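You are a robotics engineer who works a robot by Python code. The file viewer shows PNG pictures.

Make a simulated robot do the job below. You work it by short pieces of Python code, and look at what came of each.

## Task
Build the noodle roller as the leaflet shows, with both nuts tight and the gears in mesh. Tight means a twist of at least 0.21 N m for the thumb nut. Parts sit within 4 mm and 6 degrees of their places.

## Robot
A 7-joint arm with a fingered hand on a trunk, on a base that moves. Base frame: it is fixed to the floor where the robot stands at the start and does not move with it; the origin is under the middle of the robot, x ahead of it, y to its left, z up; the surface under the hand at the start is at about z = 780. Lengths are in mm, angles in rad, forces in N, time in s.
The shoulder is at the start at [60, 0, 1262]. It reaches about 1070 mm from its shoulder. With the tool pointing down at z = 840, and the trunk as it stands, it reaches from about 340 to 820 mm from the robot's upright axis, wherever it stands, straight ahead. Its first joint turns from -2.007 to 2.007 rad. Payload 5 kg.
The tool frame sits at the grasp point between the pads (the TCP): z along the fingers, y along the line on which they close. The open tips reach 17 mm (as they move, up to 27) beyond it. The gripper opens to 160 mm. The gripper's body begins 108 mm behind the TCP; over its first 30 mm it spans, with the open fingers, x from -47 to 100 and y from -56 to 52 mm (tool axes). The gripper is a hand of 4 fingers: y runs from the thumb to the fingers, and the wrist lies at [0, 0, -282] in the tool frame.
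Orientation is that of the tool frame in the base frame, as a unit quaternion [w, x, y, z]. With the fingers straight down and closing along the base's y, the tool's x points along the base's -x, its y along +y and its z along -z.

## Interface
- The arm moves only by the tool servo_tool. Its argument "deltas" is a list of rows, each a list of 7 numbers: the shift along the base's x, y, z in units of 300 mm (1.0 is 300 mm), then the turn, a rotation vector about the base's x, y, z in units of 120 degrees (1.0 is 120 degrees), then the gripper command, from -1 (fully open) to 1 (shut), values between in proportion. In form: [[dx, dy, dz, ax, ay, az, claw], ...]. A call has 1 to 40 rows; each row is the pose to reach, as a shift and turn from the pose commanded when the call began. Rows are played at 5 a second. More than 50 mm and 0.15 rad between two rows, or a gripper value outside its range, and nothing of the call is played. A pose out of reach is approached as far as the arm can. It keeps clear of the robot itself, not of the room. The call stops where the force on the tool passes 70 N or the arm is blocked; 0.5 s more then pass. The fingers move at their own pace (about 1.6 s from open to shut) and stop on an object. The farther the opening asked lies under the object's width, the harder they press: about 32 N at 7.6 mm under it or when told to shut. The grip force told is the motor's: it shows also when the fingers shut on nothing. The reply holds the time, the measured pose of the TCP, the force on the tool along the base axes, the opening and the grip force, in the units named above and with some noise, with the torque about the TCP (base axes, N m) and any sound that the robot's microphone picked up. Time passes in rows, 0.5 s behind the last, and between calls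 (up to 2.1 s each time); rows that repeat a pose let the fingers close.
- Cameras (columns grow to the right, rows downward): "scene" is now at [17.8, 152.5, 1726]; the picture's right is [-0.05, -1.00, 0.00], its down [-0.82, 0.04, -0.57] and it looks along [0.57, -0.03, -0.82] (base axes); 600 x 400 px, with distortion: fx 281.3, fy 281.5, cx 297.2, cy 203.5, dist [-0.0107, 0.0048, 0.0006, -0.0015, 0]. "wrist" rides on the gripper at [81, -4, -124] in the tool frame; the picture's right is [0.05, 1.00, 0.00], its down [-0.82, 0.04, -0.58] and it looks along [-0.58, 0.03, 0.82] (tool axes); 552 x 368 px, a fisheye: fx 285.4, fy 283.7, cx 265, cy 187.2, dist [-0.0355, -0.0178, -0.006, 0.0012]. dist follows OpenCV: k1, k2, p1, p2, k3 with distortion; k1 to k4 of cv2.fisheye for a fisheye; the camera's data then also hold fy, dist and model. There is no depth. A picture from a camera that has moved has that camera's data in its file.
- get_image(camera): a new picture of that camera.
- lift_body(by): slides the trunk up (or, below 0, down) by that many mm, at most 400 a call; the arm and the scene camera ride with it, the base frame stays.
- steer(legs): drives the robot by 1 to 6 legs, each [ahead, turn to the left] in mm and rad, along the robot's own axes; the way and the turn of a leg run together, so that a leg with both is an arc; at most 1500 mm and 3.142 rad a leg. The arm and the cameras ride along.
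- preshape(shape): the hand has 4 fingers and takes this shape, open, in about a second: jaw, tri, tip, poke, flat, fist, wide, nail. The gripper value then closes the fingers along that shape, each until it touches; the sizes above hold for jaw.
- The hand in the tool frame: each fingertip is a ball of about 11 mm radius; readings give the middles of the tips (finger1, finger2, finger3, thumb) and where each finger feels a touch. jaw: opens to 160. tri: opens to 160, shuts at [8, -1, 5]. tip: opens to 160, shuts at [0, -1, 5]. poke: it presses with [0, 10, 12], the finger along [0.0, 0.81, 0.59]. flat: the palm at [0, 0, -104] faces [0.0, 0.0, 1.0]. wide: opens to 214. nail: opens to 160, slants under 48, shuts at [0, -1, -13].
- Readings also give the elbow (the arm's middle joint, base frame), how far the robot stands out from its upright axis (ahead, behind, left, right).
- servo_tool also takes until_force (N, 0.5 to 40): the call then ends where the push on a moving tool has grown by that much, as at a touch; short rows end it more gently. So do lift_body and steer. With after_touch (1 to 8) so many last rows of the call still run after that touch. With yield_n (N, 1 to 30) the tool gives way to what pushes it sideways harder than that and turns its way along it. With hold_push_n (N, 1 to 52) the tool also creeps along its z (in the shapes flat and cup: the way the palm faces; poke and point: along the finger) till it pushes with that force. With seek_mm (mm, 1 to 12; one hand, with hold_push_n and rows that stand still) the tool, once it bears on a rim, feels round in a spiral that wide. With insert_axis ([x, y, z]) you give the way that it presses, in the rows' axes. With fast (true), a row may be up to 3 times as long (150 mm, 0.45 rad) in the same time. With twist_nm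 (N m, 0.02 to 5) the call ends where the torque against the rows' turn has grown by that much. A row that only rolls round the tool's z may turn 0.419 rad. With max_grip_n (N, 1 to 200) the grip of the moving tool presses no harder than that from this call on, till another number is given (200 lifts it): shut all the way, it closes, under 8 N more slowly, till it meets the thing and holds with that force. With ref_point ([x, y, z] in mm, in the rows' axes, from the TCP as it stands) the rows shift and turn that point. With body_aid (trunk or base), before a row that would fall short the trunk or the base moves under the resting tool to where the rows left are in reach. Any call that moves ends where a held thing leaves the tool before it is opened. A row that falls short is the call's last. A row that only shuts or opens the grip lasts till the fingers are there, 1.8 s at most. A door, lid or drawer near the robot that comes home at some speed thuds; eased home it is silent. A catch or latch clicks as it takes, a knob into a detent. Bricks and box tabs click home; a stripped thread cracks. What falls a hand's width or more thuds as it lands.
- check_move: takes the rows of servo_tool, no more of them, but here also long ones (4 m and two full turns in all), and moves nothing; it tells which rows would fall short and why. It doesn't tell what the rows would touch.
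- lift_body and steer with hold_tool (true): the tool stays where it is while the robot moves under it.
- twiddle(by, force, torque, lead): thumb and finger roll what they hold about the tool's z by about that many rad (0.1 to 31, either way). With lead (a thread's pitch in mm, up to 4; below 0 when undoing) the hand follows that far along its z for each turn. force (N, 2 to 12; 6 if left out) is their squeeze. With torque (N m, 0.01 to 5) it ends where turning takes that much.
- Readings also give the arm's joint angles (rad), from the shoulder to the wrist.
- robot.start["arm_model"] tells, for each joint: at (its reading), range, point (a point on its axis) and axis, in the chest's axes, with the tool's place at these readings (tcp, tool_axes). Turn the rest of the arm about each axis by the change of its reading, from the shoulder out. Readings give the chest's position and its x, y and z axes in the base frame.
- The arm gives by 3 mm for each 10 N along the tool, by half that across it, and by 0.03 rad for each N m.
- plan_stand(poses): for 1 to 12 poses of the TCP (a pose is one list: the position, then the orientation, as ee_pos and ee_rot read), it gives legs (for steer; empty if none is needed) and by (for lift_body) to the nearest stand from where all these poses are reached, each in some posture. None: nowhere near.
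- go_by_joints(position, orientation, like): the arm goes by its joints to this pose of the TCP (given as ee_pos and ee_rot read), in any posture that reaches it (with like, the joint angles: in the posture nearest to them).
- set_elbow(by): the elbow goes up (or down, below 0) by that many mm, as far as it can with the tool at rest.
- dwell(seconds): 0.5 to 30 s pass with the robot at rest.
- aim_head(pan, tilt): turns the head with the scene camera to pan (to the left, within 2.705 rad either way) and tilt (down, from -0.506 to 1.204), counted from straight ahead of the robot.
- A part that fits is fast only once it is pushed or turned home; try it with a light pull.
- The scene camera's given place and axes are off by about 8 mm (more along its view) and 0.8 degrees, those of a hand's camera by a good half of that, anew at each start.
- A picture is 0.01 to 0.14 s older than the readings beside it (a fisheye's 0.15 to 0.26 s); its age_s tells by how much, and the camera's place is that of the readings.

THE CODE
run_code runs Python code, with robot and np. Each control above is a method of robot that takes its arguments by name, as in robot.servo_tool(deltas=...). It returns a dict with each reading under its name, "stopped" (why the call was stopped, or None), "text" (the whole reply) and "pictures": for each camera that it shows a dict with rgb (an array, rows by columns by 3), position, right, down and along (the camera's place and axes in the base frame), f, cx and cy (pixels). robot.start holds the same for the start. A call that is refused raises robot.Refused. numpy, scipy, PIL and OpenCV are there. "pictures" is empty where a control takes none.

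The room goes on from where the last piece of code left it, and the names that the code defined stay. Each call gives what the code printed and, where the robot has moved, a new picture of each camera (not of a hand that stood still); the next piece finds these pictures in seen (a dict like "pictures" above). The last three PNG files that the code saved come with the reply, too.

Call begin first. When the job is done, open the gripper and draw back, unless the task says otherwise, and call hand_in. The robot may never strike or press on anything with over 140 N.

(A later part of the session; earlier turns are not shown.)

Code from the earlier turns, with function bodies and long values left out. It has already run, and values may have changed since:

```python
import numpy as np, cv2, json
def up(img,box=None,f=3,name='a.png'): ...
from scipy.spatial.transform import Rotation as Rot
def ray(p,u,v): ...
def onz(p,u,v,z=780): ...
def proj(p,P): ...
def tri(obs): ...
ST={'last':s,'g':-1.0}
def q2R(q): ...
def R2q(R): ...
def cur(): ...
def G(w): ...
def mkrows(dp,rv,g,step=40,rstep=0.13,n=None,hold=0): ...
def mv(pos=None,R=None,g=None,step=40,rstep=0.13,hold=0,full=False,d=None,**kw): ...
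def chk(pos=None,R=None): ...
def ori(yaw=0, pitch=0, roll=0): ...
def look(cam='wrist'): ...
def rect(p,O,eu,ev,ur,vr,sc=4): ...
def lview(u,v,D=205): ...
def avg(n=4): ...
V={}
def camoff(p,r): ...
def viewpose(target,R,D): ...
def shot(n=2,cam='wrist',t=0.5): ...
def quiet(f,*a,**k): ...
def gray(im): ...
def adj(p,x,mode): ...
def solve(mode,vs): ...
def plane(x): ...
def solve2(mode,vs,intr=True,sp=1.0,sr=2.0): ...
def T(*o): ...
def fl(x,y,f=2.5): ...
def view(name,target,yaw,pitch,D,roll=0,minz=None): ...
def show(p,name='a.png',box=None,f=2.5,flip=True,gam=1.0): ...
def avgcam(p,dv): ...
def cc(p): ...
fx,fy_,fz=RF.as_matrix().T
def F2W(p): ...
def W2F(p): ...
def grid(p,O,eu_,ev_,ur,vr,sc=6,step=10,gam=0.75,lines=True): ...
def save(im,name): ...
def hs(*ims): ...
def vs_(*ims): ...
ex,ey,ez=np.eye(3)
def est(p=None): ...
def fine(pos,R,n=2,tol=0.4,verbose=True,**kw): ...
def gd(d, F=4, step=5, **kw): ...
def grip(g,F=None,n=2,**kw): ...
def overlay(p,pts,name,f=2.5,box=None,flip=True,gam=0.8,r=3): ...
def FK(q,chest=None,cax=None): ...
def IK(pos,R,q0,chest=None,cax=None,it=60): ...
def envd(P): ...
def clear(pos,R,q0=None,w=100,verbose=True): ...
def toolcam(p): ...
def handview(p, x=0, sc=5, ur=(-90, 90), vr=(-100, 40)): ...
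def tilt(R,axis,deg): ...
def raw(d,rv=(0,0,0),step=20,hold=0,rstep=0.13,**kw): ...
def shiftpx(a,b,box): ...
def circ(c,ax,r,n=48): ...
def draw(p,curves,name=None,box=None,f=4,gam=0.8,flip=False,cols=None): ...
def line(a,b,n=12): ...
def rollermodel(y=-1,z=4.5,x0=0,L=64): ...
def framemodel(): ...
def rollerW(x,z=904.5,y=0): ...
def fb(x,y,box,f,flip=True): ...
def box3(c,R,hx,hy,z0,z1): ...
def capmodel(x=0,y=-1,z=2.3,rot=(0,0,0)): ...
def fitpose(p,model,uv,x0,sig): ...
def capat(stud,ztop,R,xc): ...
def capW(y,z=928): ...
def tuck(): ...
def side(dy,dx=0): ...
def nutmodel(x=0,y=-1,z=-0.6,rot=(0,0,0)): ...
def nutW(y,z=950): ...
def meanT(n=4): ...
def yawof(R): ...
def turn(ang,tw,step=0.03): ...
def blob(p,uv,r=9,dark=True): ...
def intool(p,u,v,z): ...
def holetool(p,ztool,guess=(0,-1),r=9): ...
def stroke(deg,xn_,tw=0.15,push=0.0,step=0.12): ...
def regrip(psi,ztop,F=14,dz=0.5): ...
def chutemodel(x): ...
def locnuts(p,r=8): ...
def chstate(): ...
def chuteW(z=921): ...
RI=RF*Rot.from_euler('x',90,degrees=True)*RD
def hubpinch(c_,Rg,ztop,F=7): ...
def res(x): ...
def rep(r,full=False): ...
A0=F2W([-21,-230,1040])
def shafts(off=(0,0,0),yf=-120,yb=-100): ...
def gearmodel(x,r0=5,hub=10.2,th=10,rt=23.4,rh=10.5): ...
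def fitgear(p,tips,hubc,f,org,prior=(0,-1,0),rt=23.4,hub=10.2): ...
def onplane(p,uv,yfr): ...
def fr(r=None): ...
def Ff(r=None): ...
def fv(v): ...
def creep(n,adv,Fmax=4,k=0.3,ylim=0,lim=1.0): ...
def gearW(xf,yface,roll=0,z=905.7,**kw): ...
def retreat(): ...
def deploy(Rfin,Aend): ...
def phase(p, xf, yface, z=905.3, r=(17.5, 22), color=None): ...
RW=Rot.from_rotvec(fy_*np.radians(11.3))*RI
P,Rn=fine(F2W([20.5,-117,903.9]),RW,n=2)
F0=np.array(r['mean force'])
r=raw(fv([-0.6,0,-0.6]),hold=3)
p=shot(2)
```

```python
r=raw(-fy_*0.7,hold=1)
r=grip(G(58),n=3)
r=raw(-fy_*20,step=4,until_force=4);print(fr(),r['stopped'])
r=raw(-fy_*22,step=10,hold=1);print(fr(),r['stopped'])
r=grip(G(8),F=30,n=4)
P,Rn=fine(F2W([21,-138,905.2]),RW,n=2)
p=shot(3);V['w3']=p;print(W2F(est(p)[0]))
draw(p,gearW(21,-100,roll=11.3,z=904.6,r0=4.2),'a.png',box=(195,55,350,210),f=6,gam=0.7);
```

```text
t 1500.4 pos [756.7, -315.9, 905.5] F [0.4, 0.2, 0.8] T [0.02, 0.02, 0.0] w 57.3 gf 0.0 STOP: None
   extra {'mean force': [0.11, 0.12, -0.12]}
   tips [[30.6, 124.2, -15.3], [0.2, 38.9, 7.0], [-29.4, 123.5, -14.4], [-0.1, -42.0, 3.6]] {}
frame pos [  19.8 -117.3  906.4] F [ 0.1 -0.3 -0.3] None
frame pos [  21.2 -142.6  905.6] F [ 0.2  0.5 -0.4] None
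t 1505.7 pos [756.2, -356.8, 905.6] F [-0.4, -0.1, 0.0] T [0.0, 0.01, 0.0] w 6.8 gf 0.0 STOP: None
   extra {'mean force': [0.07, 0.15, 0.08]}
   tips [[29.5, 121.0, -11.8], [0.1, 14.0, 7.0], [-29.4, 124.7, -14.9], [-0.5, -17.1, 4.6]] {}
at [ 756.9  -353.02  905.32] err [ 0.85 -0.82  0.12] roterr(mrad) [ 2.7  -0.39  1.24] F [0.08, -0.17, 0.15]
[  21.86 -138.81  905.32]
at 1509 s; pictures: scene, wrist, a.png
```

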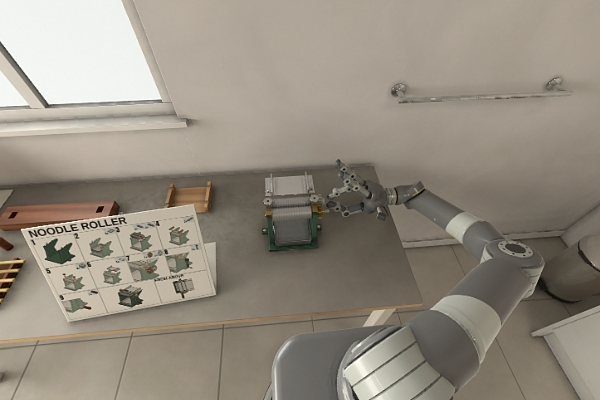

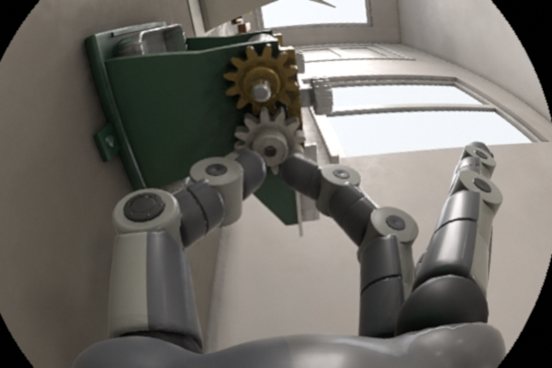

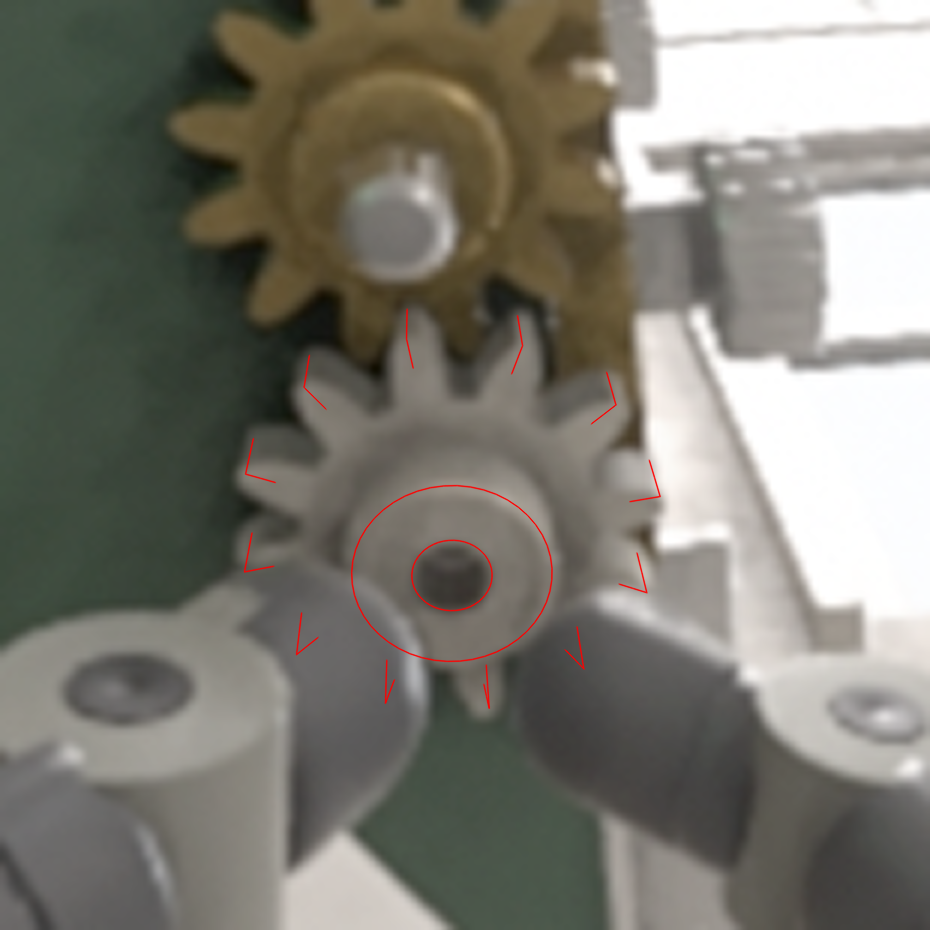

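```python
raw(fv([-0.6,0,0.5]),hold=1)
r=robot.dwell(seconds=1);F0=np.array(r['mean force']);print(F0)
r=raw(fy_*26,step=2.5,until_force=2.5);print(fr(),r['stopped'],r['torque'],r.get('touch'))
for i in range(14):
    r=raw(fy_*1.4,hold=3);print(W2F(r['ee_pos']).round(1),Ff().round(1),r['torque'],r['grip_width'],r.get('touch'),r['stopped'],[l for l in r['text'].split('\n') if 'sound' in l or 'click' in l or 'hear' in l])
    if Ff()[1]<-19 or r['stopped']: break
p=shot(2);print(W2F(est(p)[0]),Ff())
draw(p,[],'a.png',box=(195,65,350,220),f=6,gam=0.7);
```

```text
[ 0.04  0.01 -0.11]
frame pos [  22.9 -117.4  905.4] F [ 0.6 -1.6 -0.2] stopped in row 11: the force on the tool changed by as much as was asked; the commanded pose now lies on the row's line, as far along as the tool got [-0.01, -0.01, 0.0] [None, [0.2, 9.5, 14.6], None, [0.4, -11.8, 15.2]]
[  22.5 -117.1  905.4] [ 1.  -3.8  0.6] [0.0, -0.02, -0.01] 7.9 [None, [0.5, 9.3, 15.0], None, [-0.1, -11.6, 14.6]] None []
[  20.6 -117.2  905.9] [ 0.8 -5.6  0.8] [0.02, 0.03, 0.01] 8.3 [None, [-1.3, 9.8, 14.3], None, [-0.1, -12.2, 13.8]] None []
[  20.6 -116.9  905.9] [ 0.4 -7.1  0.8] [-0.02, 0.01, -0.04] 8.4 [None, [-0.8, 10.5, 13.5], None, [1.2, -12.0, 13.6]] None []
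[  20.3 -117.   905.5] [ 1.5 -9.   2.2] [0.06, 0.01, -0.07] 7.6 [None, [-1.5, 9.9, 13.8], None, [-0.3, -12.5, 13.8]] None []
[  21.5 -116.6  904.9] [  1.6 -10.6   1.6] [0.05, 0.01, -0.05] 8.1 [None, [0.0, 10.2, 14.0], None, [0.2, -11.7, 14.7]] None []
[  21.7 -116.5  905. ] [  0.7 -10.9   1.4] [0.04, -0.04, -0.03] 8.5 [None, [-1.3, 10.0, 14.7], None, [-0.7, -12.6, 14.6]] None []
[  21.1 -117.3  906.1] [ -0.3 -14.    1.2] [0.04, 0.01, -0.01] 8.3 [None, [-0.2, 10.5, 13.7], None, [0.8, -12.0, 13.6]] None []
[  21.2 -117.   906.2] [ -0.9 -17.6   0.8] [0.04, -0.02, 0.0] 8.5 [None, [0.7, 9.8, 13.3], None, [1.4, -12.7, 12.3]] None []
[  21.3 -115.   905.5] [ -0.8 -20.1   1. ] [0.0, 0.0, 0.0] 8.6 [None, [-0.2, 9.4, 13.4], None, [0.7, -12.0, 13.1]] None []
[  21.68 -115.71  905.01] [ -0.61 -19.99   1.05]
at 1522 s; pictures: scene, wrist, a.png
```

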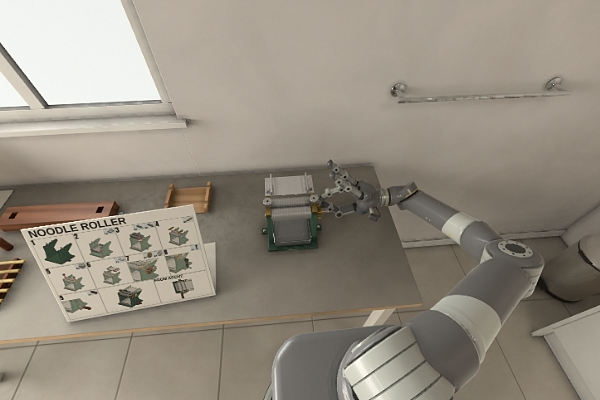

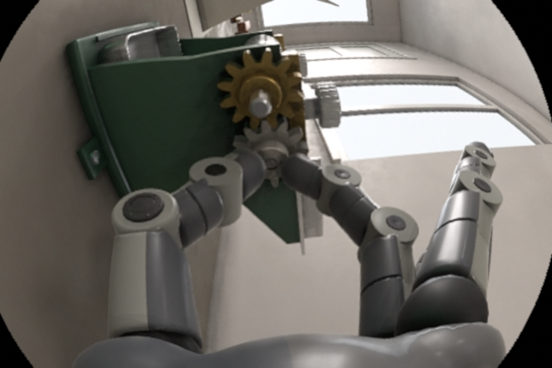

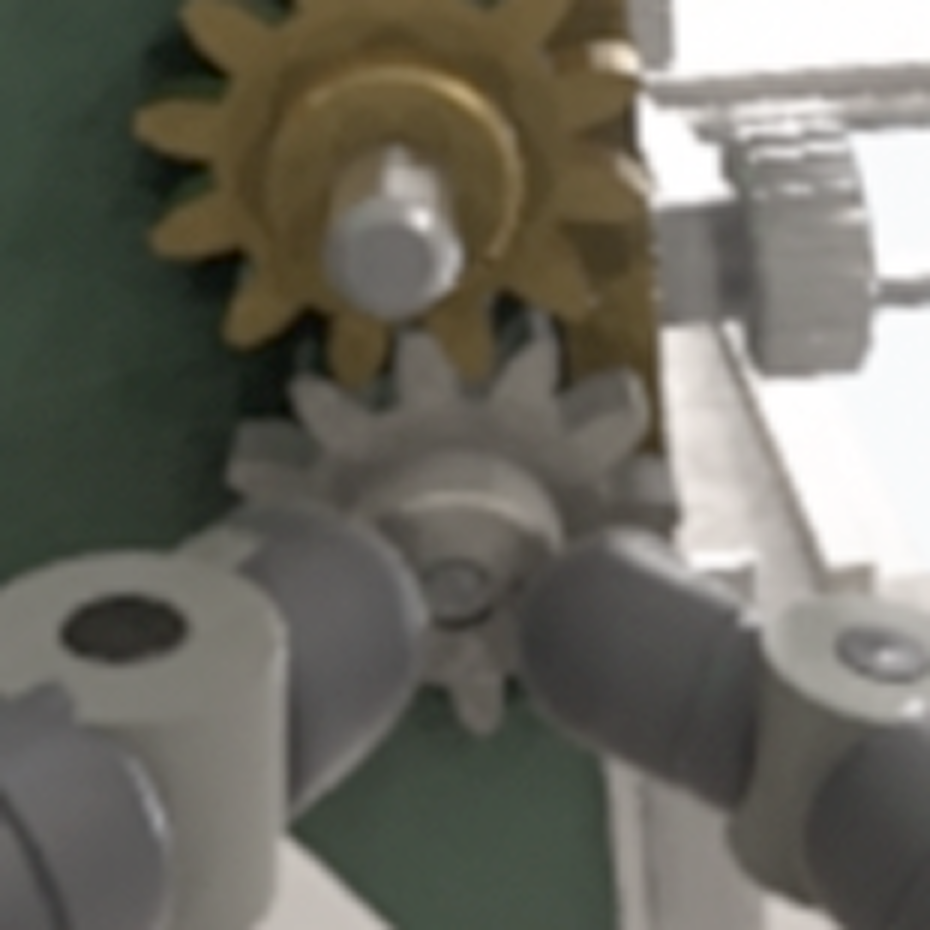

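```python
r=raw(-fy_*40,step=8,hold=1);print(fr())
r=grip(G(100),n=3)
r=mv(F2W([45,-185,906]),RI,step=20)
p=shot(4);V['w4']=p;print(W2F(est(p)[0]))
print(phase(p,-20.7,-93,z=904.8,color='brass'));print(phase(p,21,-93,z=904.8))
save(grid(p,F2W([0,-93,0]),fx,ez,(-55,55),(870,955),sc=10,step=5,lines=False),'a.png')
```

```text
frame pos [  22.8 -145.1  906.9] F [-0.   0.3 -0.1]
t 1525.2 pos [757.7, -359.1, 906.8] F [-0.1, -0.7, -0.2] T [-0.01, 0.01, 0.02] w 98.0 gf 0.0 STOP: None
   extra {'mean force': [0.08, -0.1, 0.03]}
   tips [[29.5, 121.0, -11.8], [-0.5, 60.4, 6.9], [-29.4, 124.7, -14.9], [-0.1, -61.8, 4.4]] {}
t 1526.3 pos [776.0, -400.5, 905.0] F [-0.1, 0.0, 0.6] T [-0.03, 0.0, 0.0] w 100.3 gf 0.0 STOP: None
[  42.34 -185.95  904.86]
[(0, np.float64(17.7), np.float64(8.3)), (60, np.float64(16.7), np.float64(11.5)), (120, np.float64(17.1), np.float64(12.2)), (180, np.float64(18.8), np.float64(13.7)), (240, np.float64(20.0), np.float64(10.2)), (300, np.float64(18.4), np.float64(6.0))]
[(0, np.float64(28.9), np.float64(21.4)), (60, np.float64(27.7), np.float64(20.4)), (120, np.float64(28.4), np.float64(21.8)), (180, np.float64(0.0), np.float64(15.0)), (240, np.float64(28.5), np.float64(17.3)), (300, np.float64(25.9), np.float64(3.6))]
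at 1527 s; pictures: scene, wrist, a.png
```

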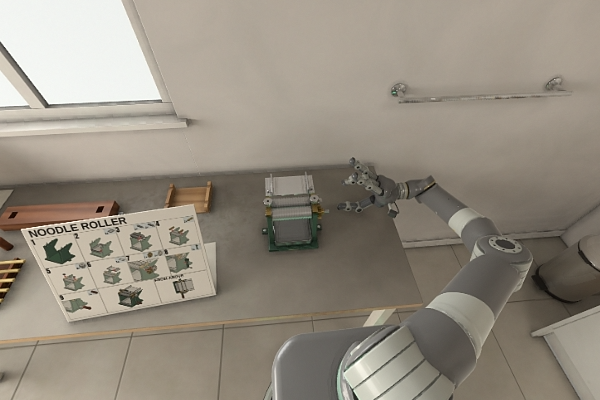

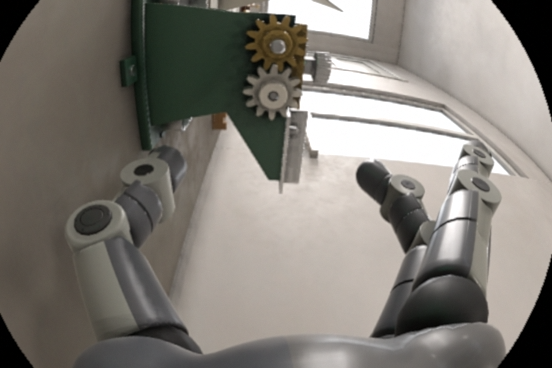

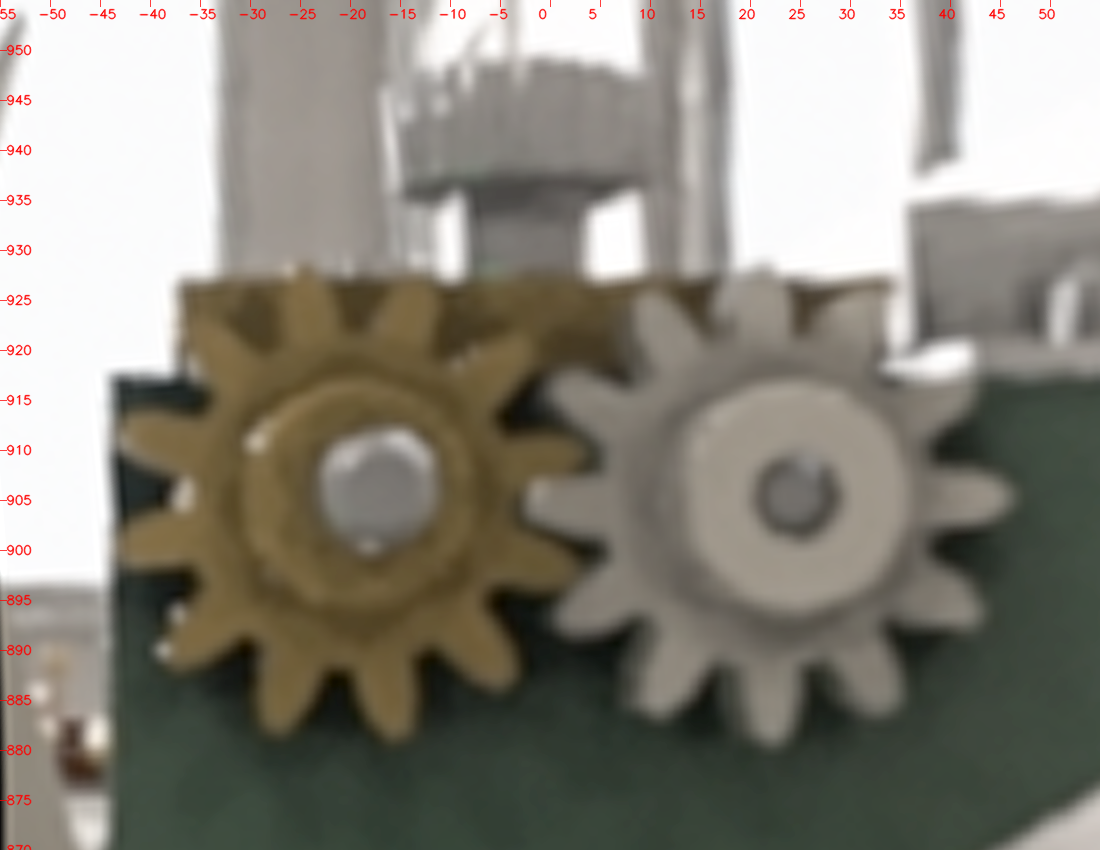

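```python
def retreat(start=True):
    if start: r=mv(F2W([-21,-215,915]),RI,step=25)
    r=mv(A0,RI,step=30)
    p1=np.array([602,-313,1092.]);R1=ori(0);Rh=Rot.from_rotvec((RI*R1.inv()).as_rotvec()*0.5)*R1
    r=mv((p1+A0)/2,Rh,step=25,rstep=0.1)
    r=mv(p1,R1,step=25,rstep=0.1)
    r=rep(robot.lift_body(by=1262-r['chest position'][2]))
    p0,R0=cur()
    r=rep(robot.go_by_joints(position=list(map(float,p0)),orientation=list(map(float,R2q(R0))),like=[0.1,-0.04,0.1,2.17,-0.3,1.19,-2.0]));print(r['joint angles'])
retreat()
for ch in([156,-323,1262],[190,-250,1262],[200,-150,1262],[183,-76,1262]):
    q,e,pts_=IK(np.array([797.5,156,800]),ori(80),[-0.4,1.1,0.2,1.3,-0.5,0.8,-2.6],np.array(ch,float),np.eye(3))
    print(ch,q,round(e,1),[round(envd(pts_[3]+(pts_[5]-pts_[3])*a)['leaf']-65) for a in(0,.25,.5,.75,1)])
```

```text
t 1527.9 pos [715.4, -425.7, 915.2] F [-0.4, 0.8, 0.1] T [0.02, 0.01, 0.02] w 100.3 gf 0.1 STOP: None
t 1529.3 pos [710.5, -445.2, 1040.9] F [0.8, 1.1, 0.6] T [0.03, -0.01, 0.02] w 100.3 gf 0.2 STOP: None
t 1531.3 pos [659.5, -379.8, 1063.4] F [0.5, -0.4, -0.7] T [0.05, -0.03, 0.03] w 100.3 gf 0.2 STOP: None
t 1533.5 pos [599.9, -313.2, 1092.0] F [-0.6, -0.4, -0.3] T [-0.05, -0.03, -0.02] w 100.3 gf 0.0 STOP: None
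t 1535.3 pos [600.2, -311.6, 1193.0] F [-0.6, 0.6, -0.3] T [0.0, 0.03, 0.04] w 100.3 gf 0.1 STOP: None
t 1540.3 pos [599.8, -312.5, 1193.7] F [0.3, 0.0, 0.2] T [0.01, 0.01, -0.01] w 100.3 gf 0.0 STOP: None
[0.147, -0.026, 0.176, 2.159, -0.321, 1.185, -1.883]
[156, -323, 1262] [-0.65  1.55  0.16  0.52 -0.53  1.28 -2.59] 0.2 [212, 123, 51, 32, 75]
[190, -250, 1262] [-0.55  1.28  0.17  1.11 -0.47  0.9  -2.44] 0.0 [260, 174, 102, 61, 75]
[200, -150, 1262] [-0.4   1.15  0.17  1.42 -0.45  0.7  -2.45] 0.1 [289, 203, 127, 75, 75]
[183, -76, 1262] [-0.28  1.12  0.17  1.49 -0.46  0.64 -2.53] 0.5 [297, 210, 133, 77, 74]
at 1540 s; pictures: scene, wrist
```

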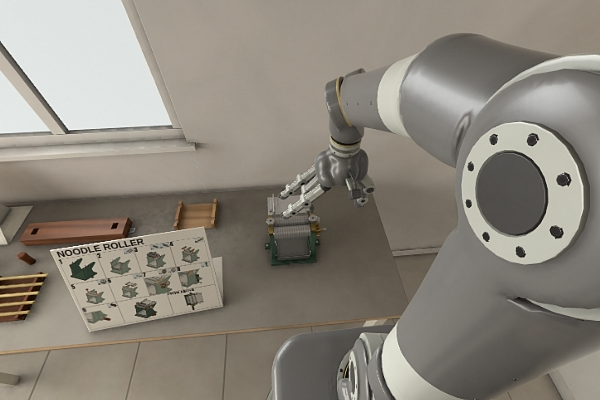

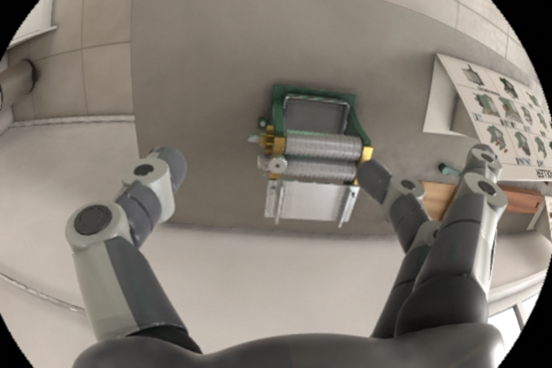

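```python
x,y,hd=ST['last']['robot x, y, heading']
r=side(-245-y,192-x)
r=mv([800,-40,1130],ori(40),step=35)
r=mv([830,60,1000],ori(80),step=30);clear(r['ee_pos'],ori(80),w=124)
for nm,tg,yaw,pit,D in[('ck1',[803,185,795],80,0,230),('ck2',[803,185,795],80,20,230)]:
    R=ori(yaw,pit);t=viewpose(tg,R,D);print(t);q_,e_,b_=clear(t,R,w=124)
```

```text
t 1547.1 pos [634.3, -226.7, 1192.3] F [0.5, -0.3, 0.6] T [0.03, 0.01, 0.0] w 100.3 gf 0.0 STOP: None
[191.4, -242.7, 0.014]
t 1550.1 pos [800.6, -42.2, 1128.7] F [-1.0, -0.1, -0.3] T [0.01, 0.03, 0.0] w 100.3 gf 0.0 STOP: None
t 1551.7 pos [828.4, 61.1, 1002.0] F [0.2, 0.1, -1.4] T [-0.03, 0.0, -0.02] w 100.3 gf 0.0 STOP: None
IK err 0.0 [-0.2   0.89  0.43  1.38 -0.71  1.12 -2.54] {'leaf': (30, 'f1'), 'wall': (80, 'th'), 'sill': (87, 'th'), 'table': (213, 'f1')}
[796.14 135.83 860.33]
IK err 0.0 [-0.36  1.15  0.38  1.28 -0.74  0.94 -2.32] {'leaf': (71, 'k1'), 'wall': (113, 'th'), 'sill': (149, 'kt'), 'table': (71, 'f1')}
[792.78 116.78 839.42]
IK err 0.0 [-0.07  1.14  0.53  1.57 -0.57  0.42 -2.36] {'leaf': (59, 'wr2'), 'wall': (116, 'th'), 'sill': (173, 'kt'), 'table': (40, 'f1')}
at 1552 s; pictures: scene, wrist
```

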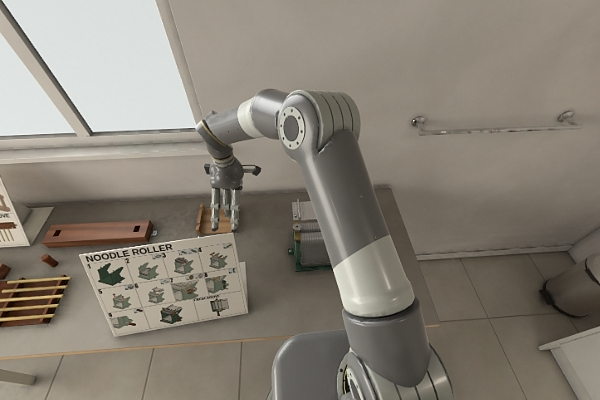

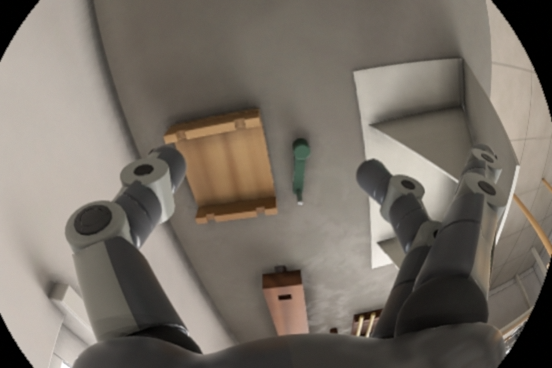

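```python
pA=shot(3);V['ck0']=pA
r=mv([850,70,960],ori(80),step=20)
r=mv([835,110,885],ori(80),step=20)
pB=shot(3);V['ck1']=pB
draw(pA,[],'a.png',box=(270,40,540,290),f=4);draw(pB,[],'b.png',box=(270,20,552,290),f=4);
```

```text
t 1553.8 pos [850.0, 69.9, 956.3] F [0.7, 0.5, -0.4] T [-0.01, 0.01, 0.02] w 100.3 gf 0.1 STOP: None
t 1555.2 pos [834.7, 111.0, 887.1] F [-0.4, 0.1, -0.1] T [0.03, -0.03, 0.01] w 100.3 gf 0.1 STOP: None
at 1556 s; pictures: scene, wrist, a.png, b.png
```

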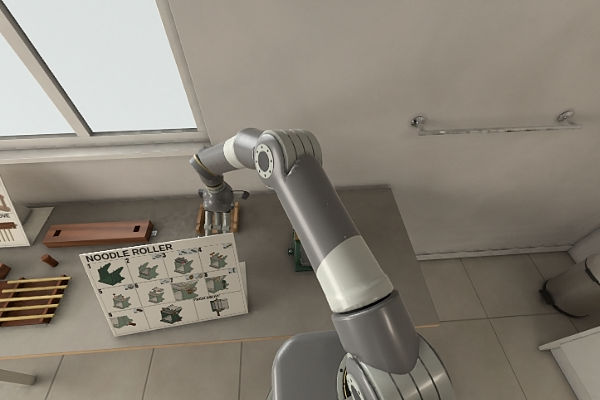

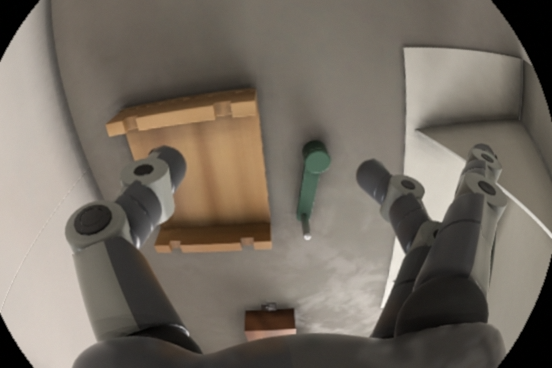

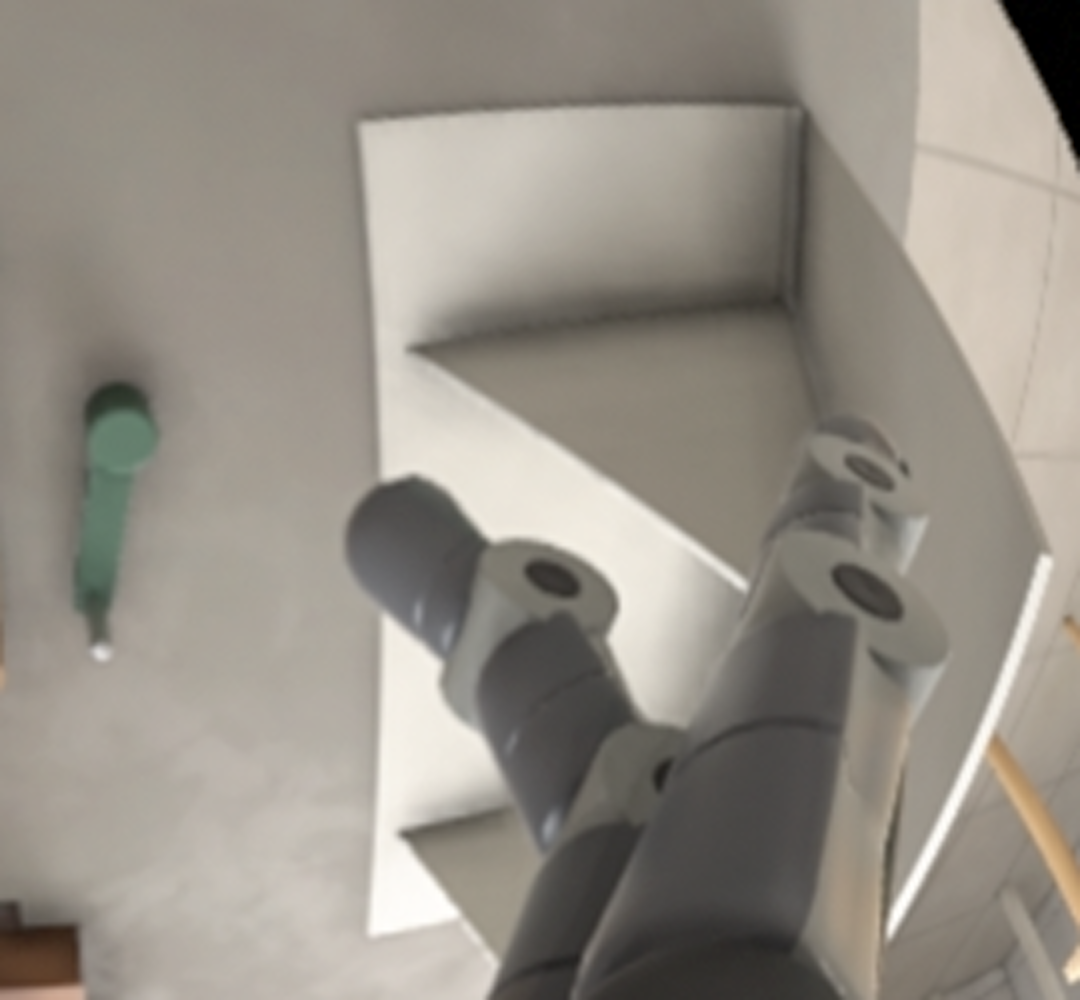

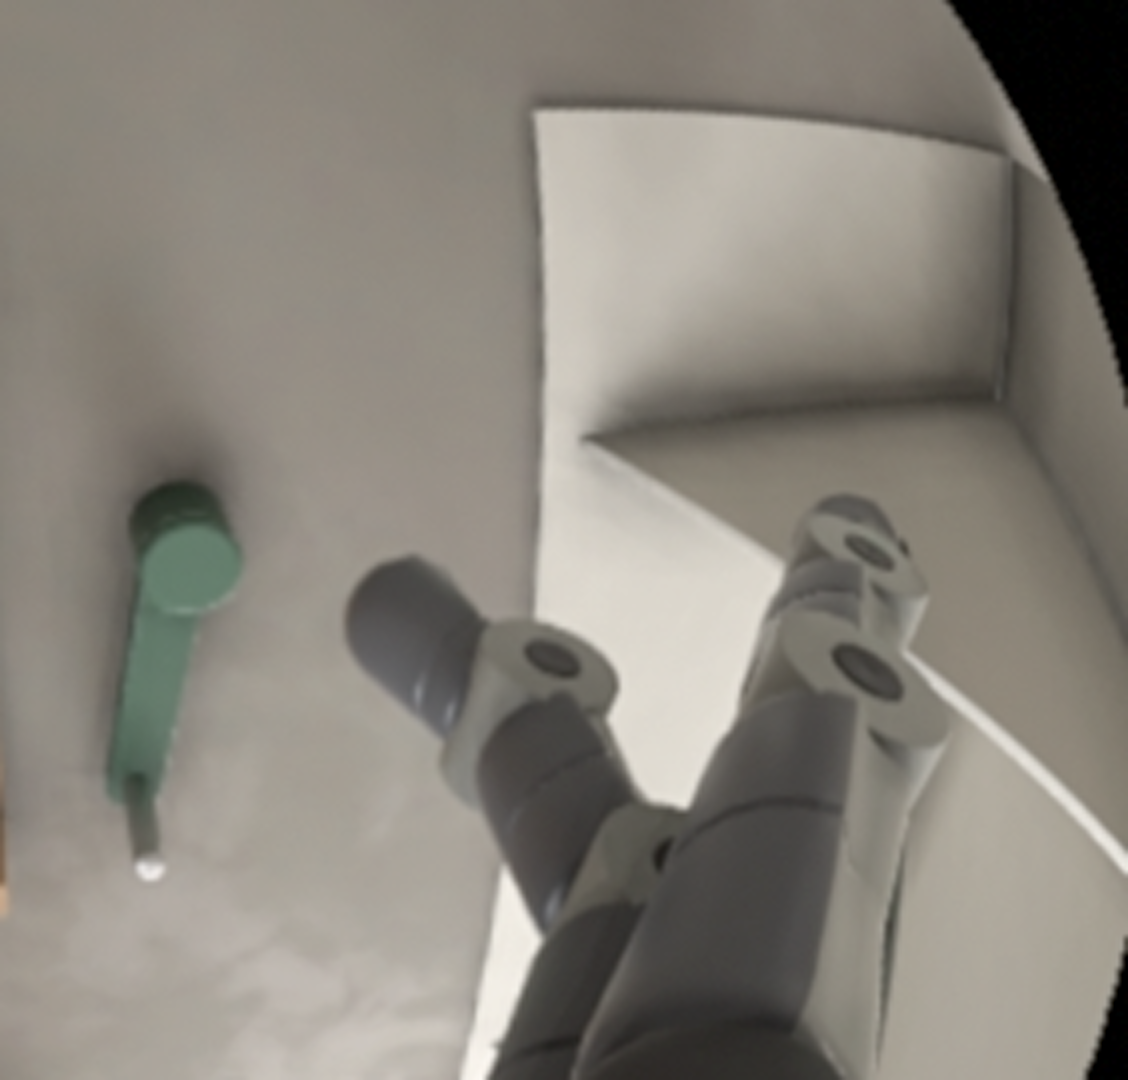

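```python
a_=lambda u,v:(pA,(u+.5)/4-.5+270,(v+.5)/4-.5+40)
b_=lambda u,v:(pB,(u+.5)/4-.5+270,(v+.5)/4-.5+20)
print('strut tip',T(a_(410,348),b_(585,438)))
print('plate corner',T(a_(359,122),b_(534,111)))
print('strut root',T(a_(788,305),b_(1003,400)))
print('hub top',T(a_(122,440),b_(190,568)))
print('pin top',T(a_(100,652),b_(149,869)))
for uv in[(780,568),(910,660),(1100,850)]:
    o,d=ray(cc(pB),*b_(*uv)[1:]);n=np.array([0.086,-0.996,0]) # strut plane approx
    print([ (o+d*((np.array([692,142,780])-o)@nn)/(d@nn)).round(0) for nn in [np.array([-0.084,0.996,0])]])
print(onz(cc(pA),*a_(400,833)[1:],783),onz(cc(pA),*a_(370,935)[1:],783))
draw(pB,[],'a.png',box=(280,130,350,250),f=9);
```

```text
strut tip (array([693.7 , 136.1 , 786.77]), [0.3, 0.3])
plate corner (array([712.52,  55.66, 785.33]), [0.2, 0.2])
strut root (array([532.28, 116.44, 797.75]), [0.4, 0.4])
hub top (array([798.23, 150.09, 811.23]), [0.3, 0.3])
pin top (array([810.48, 226.49, 822.94]), [0.7, 0.7])
[array([669., 140., 845.])]
[array([657., 139., 883.])]
[array([643., 138., 945.])]
[669.61 390.34 783.  ] [674.06 472.57 783.  ]
at 1556 s; pictures: a.png
```

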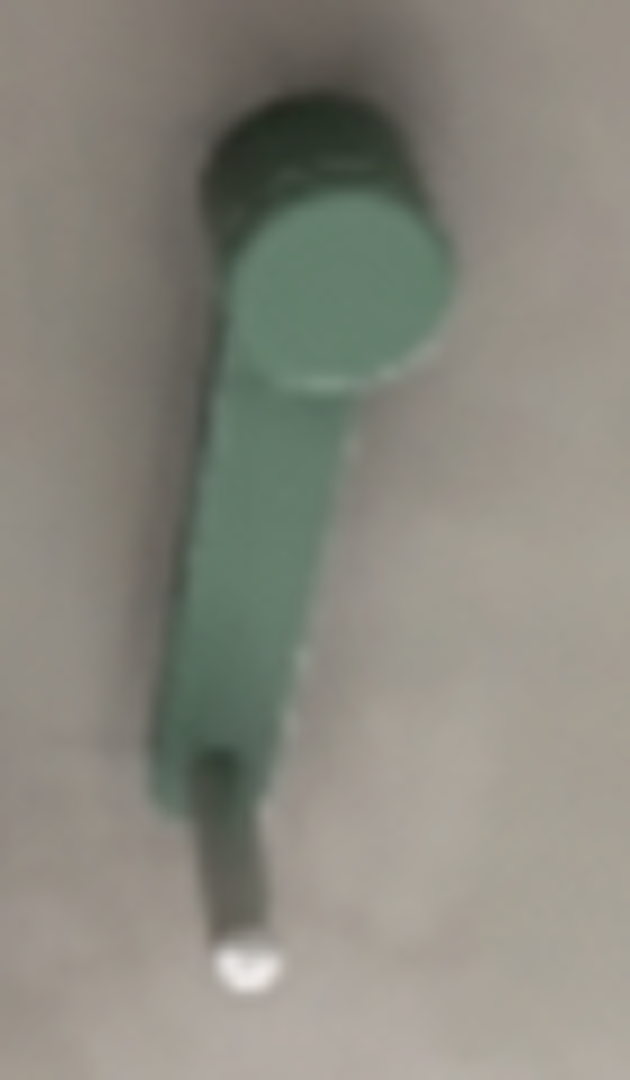

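```python
r=mv([850,130,900],ori(70),step=20)
r=rep(robot.preshape(shape='tri'));ST['g']=-1;print(r['fingertips'])
for w_ in(80,50,35,22,10):
    r=quiet(grip,G(w_),F=30,n=3);print(w_,ST['last']['grip_width'],ST['last']['fingertips'])
    if w_==22: V['tri']=look()
r=quiet(grip,G(45),n=3)
draw(V['tri'],[],'a.png',box=(130,100,500,300),f=3);
```

```text
t 1556.5 pos [849.9, 129.4, 900.3] F [0.5, -0.4, -0.1] T [0.0, 0.02, 0.02] w 100.3 gf 0.0 STOP: None
t 1557.4 pos [849.6, 129.6, 900.7] F [0.1, -0.2, -0.3] T [0.01, 0.0, -0.01] w 159.9 gf 0.0 STOP: None
[[30.1, 91.4, 5.6], [-0.3, 88.6, 7.5], [-29.4, 124.7, -14.9], [-0.1, -90.8, 5.3]]
80 79.2 [[30.9, 50.3, 7.1], [-0.3, 50.7, 6.0], [-30.1, 121.6, -11.5], [0.2, -52.4, 3.7]]
50 48.7 [[30.0, 35.1, 7.3], [0.5, 35.1, 6.7], [-30.4, 123.3, -14.1], [0.3, -37.4, 3.9]]
35 34.3 [[30.1, 27.9, 6.1], [1.2, 27.5, 6.2], [-30.1, 117.0, -9.9], [-0.2, -30.7, 4.0]]
22 22.4 [[30.3, 21.7, 5.8], [-0.2, 21.0, 5.6], [-30.7, 124.1, -14.7], [0.1, -23.3, 4.1]]
10 11.4 [[30.6, 15.0, 6.1], [0.2, 14.8, 6.3], [-29.9, 122.4, -12.8], [-0.7, -16.2, 4.3]]
at 1567 s; pictures: scene, wrist, a.png
```

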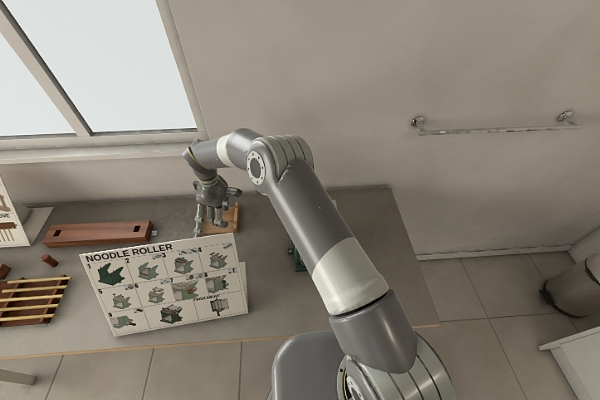

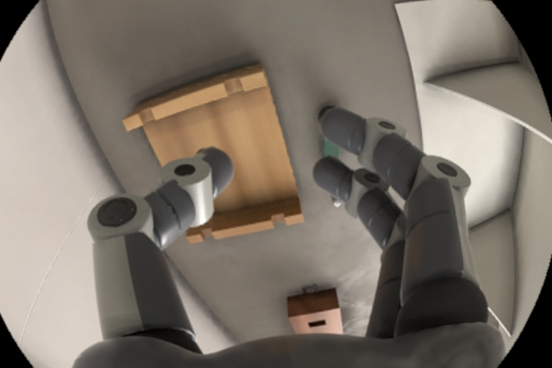

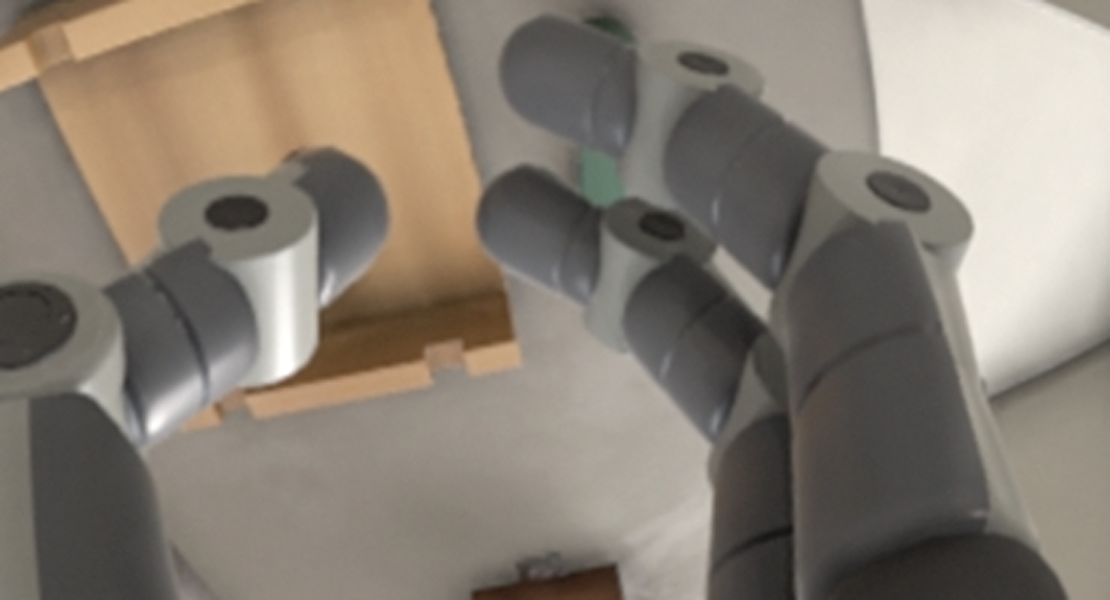

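```python
r=rep(robot.preshape(shape='tip'));ST['g']=-1
quiet(grip,G(42),n=3)
RC=ori(62)
clear([797.5,156,850],RC,w=124);clear([797.5,156,801],RC,w=124)
r=mv([830,165,880],RC,step=15,until_force=6)
r=mv([800,157,845],RC,step=12,until_force=6)
p=shot(3);V['ck2']=p;print(est(p)[0],p['r']['joint angles'])
save(grid(p,[0,0,799.4],-ey,ex,(-250,-125),(765,835),sc=9,step=5,lines=False),'a.png')
```

```text
t 1568.0 pos [849.6, 129.6, 900.7] F [0.6, -0.9, 0.5] T [-0.05, 0.0, 0.02] w 159.6 gf 0.0 STOP: None
IK err 0.1 [-0.43  1.19  0.33  1.2  -0.68  0.96 -2.04] {'leaf': (79, 'palm'), 'wall': (124, 'th'), 'sill': (157, 'palm'), 'table': (61, 'f1')}
IK err 0.3 [-0.44  1.29  0.32  1.14 -0.68  0.91 -2.02] {'leaf': (64, 'fore0.8'), 'wall': (124, 'th'), 'sill': (159, 'wrist'), 'table': (12, 'f1')}
t 1573.5 pos [831.0, 164.7, 878.2] F [-0.6, 0.8, -0.2] T [0.0, -0.01, -0.02] w 41.7 gf 0.1 STOP: None
t 1575.9 pos [799.1, 156.2, 847.9] F [-0.1, -0.4, 0.3] T [0.0, 0.0, 0.03] w 41.7 gf 0.0 STOP: None
[798.84 156.76 846.77] [-0.428, 1.197, 0.332, 1.187, -0.679, 0.958, -2.042]
at 1576 s; pictures: scene, wrist, a.png
```

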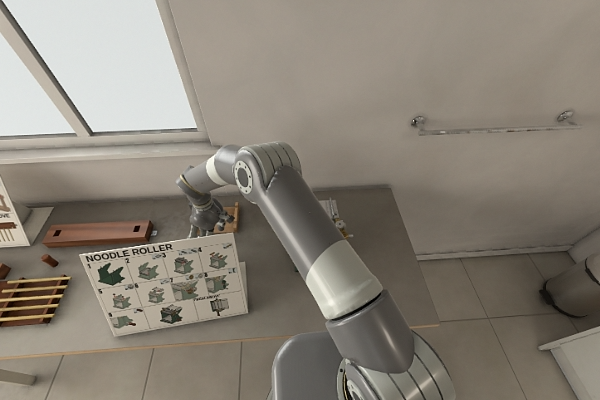

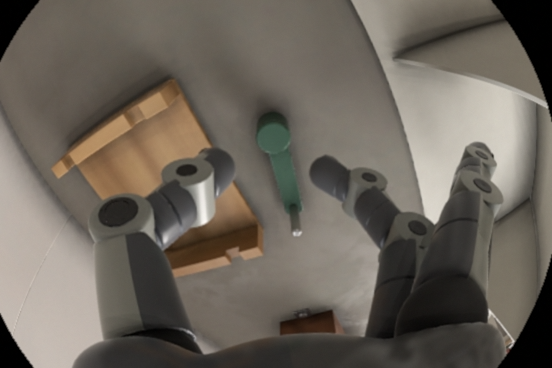

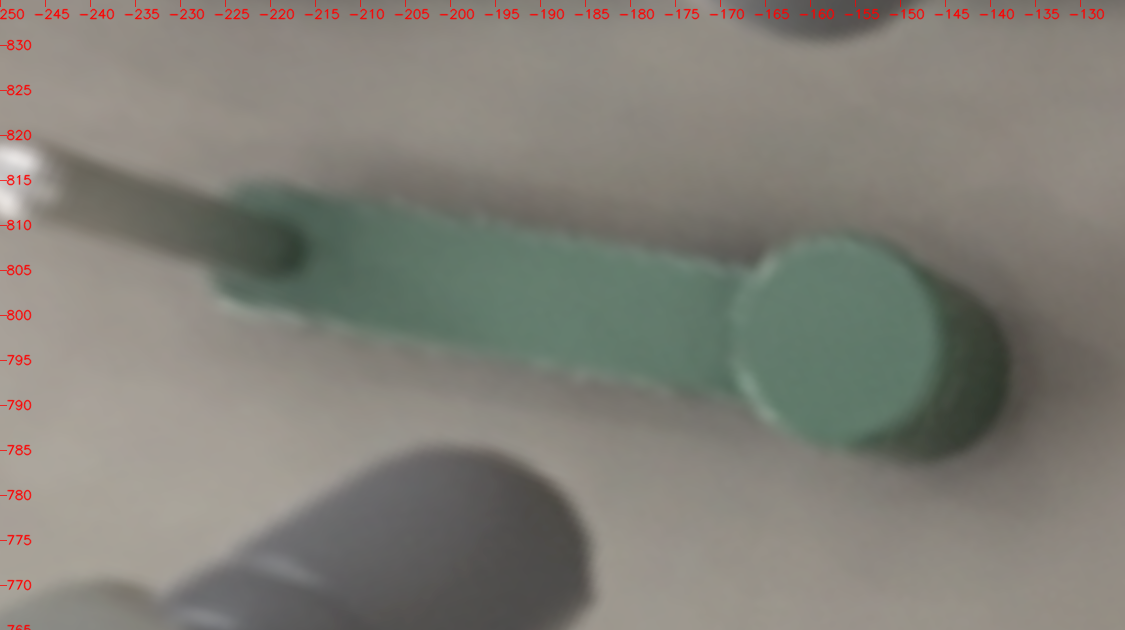

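```python
hubc=np.array([797.0,156.0,802.])
tg=hubc-RC.apply([0,-1,0]);tg[2]=815
P,Rn=fine(tg,RC,n=2,until_force=5)
r=gd([0,0,801.5-P[2]],2.5,step=2.5)
p=shot(3);P,Rn=est(p);print(P,p['r']['mean force'],p['r']['fingertips'],p['r'].get('touch'))
def crankmodel(x,az=18):
    # x: tool-frame place of the middle of the socket's mouth and turn in degrees
    R=Rot.from_rotvec(np.radians(x[3:6]));f=lambda a:R.apply(a)+np.array(x[:3])
    u=np.array([-np.cos(np.radians(az)),np.sin(np.radians(az)),0]);v=np.cross(ez,u)
    return [f(circ([0,0,-22],ez,11.3)),f(circ([0,0,0],ez,11.3)),f(line(u*8+v*8-8*ez,u*80+v*8-8*ez)),f(line(u*8-v*8-8*ez,u*80-v*8-8*ez)),f(circ(u*75-8*ez,ez,3.5)),f(circ(u*75-38*ez,ez,3.5))]
draw(toolcam(p),crankmodel([0,-1,P[2]-780,0,0,0]),'a.png',box=(190,120,370,310),f=6);
```

```text
at [795.4  158.16 815.74] err [-0.72  1.69  0.74] roterr(mrad) [ 2.57 -0.24 -1.62] F [-0.15, 0.28, -0.13]
t 1582.0 pos [796.5, 157.4, 802.3] F [0.2, 0.3, -0.3] T [0.0, 0.03, 0.0] w 41.7 gf 0.0 STOP: None
[796.68 157.51 802.13] [-0.1, -0.17, -0.02] [[29.7, 121.3, -11.4], [0.1, 30.5, 6.7], [-29.9, 123.0, -13.1], [-0.3, -33.6, 4.8]] None
at 1583 s; pictures: scene, wrist, a.png
```

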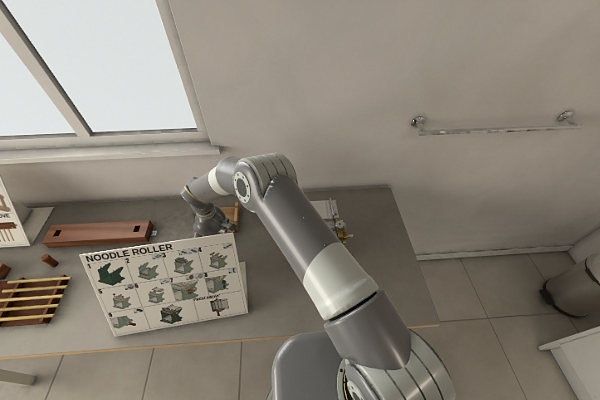

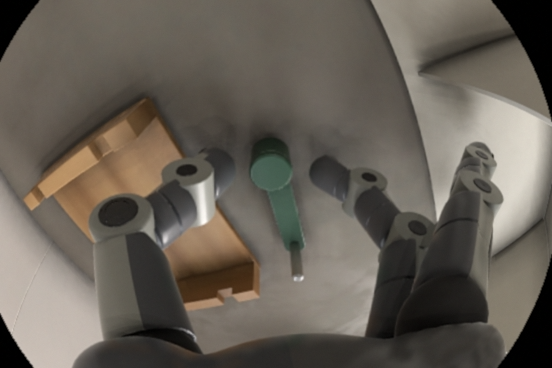

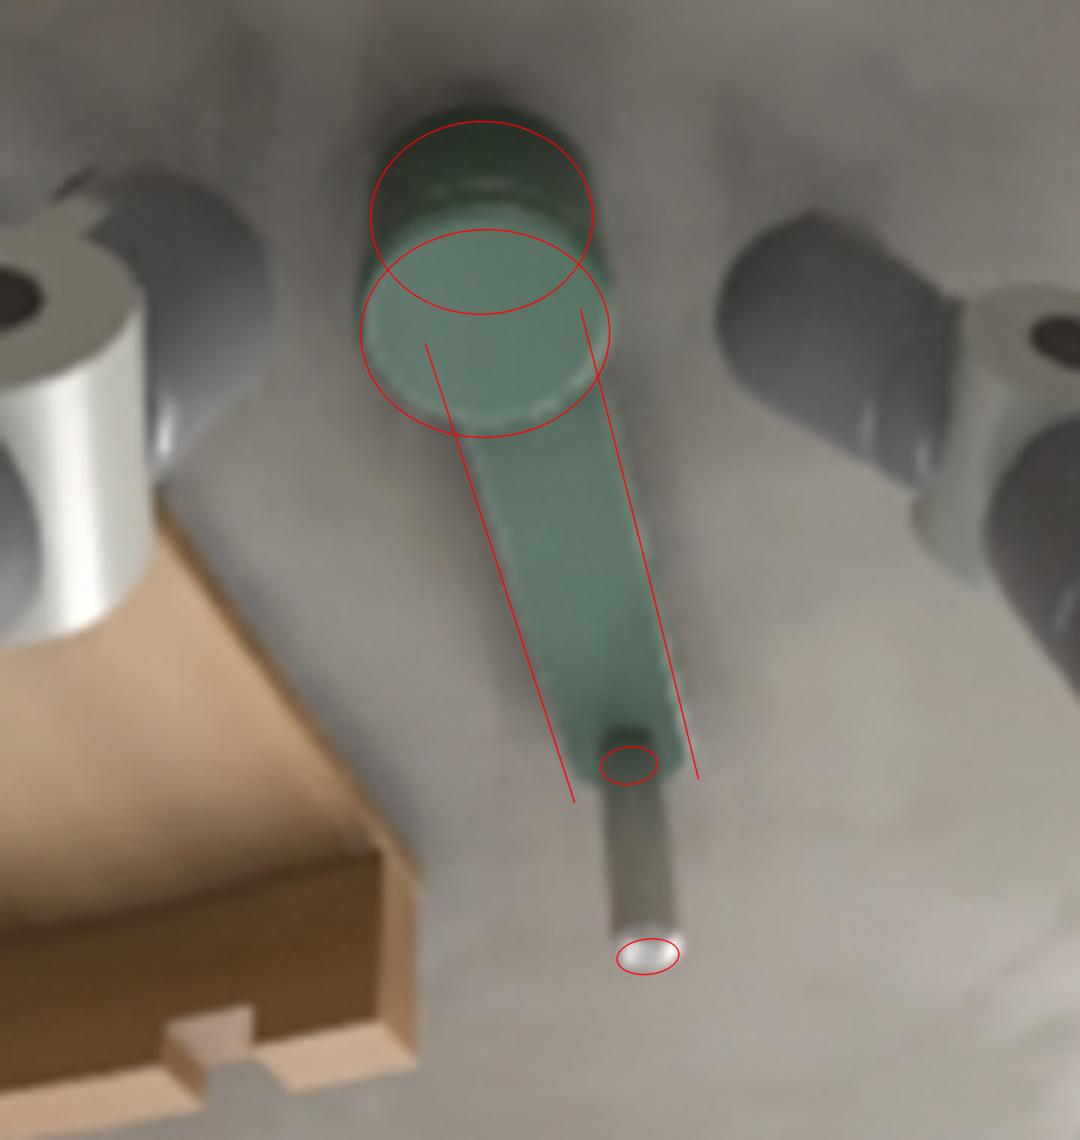

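```python
raw(RC.apply([1.2,0,0])+[0,0,-1.0],hold=1)
pa=shot(3);Pa,Ra=est(pa);print(Pa,pa['r']['mean force'],pa['r'].get('touch'))
r=grip(1,F=22,n=7)
pb=shot(3);print(est(pb)[0],pb['r']['mean force'])
r=raw([0,0,10],step=4,hold=1)
pc_=shot(3,t=1.0);print(est(pc_)[0],pc_['r']['mean force'],pc_['r']['gripper_force'],pc_['r']['grip_width'],pc_['r']['touch'],pc_['r']['fingertips'])
m=crankmodel([0,-1,Pa[2]-780,0,0,0])
save(np.hstack([draw(toolcam(x_),m,box=(225,120,325,300),f=5) for x_ in(pa,pb,pc_)]),'a.png')
```

```text
[795.78 156.32 800.98] [-0.24, -0.29, 0.05] None
t 1586.3 pos [796.1, 155.9, 800.6] F [0.6, 0.2, 0.2] T [-0.01, -0.03, 0.08] w 17.9 gf 22.0 STOP: None
   extra {'mean force': [-0.02, -0.06, 0.0], 'touch': [None, [-0.1, 10.1, 5.1], None, [0.1, -12.5, 3.0]]}
   tips [[30.5, 97.2, 4.5], [-0.1, 16.1, 6.0], [-30.1, 98.4, 3.1], [-0.1, -21.6, 3.9]] {'touch': [None, [-0.1, 10.1, 5.1], None, [0.1, -12.5, 3.0]]}
[795.79 156.33 800.78] [-0.11, -0.12, 0.01]
[795.17 156.64 810.4 ] [-0.18, 0.19, -1.48] 21.9 17.5 [None, [0.2, 10.4, 5.1], None, [-0.2, -12.6, 2.5]] [[30.5, 97.2, 4.5], [-0.1, 16.1, 6.0], [-30.0, 97.2, 4.5], [-0.1, -21.6, 3.9]]
at 1589 s; pictures: scene, wrist, a.png
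```

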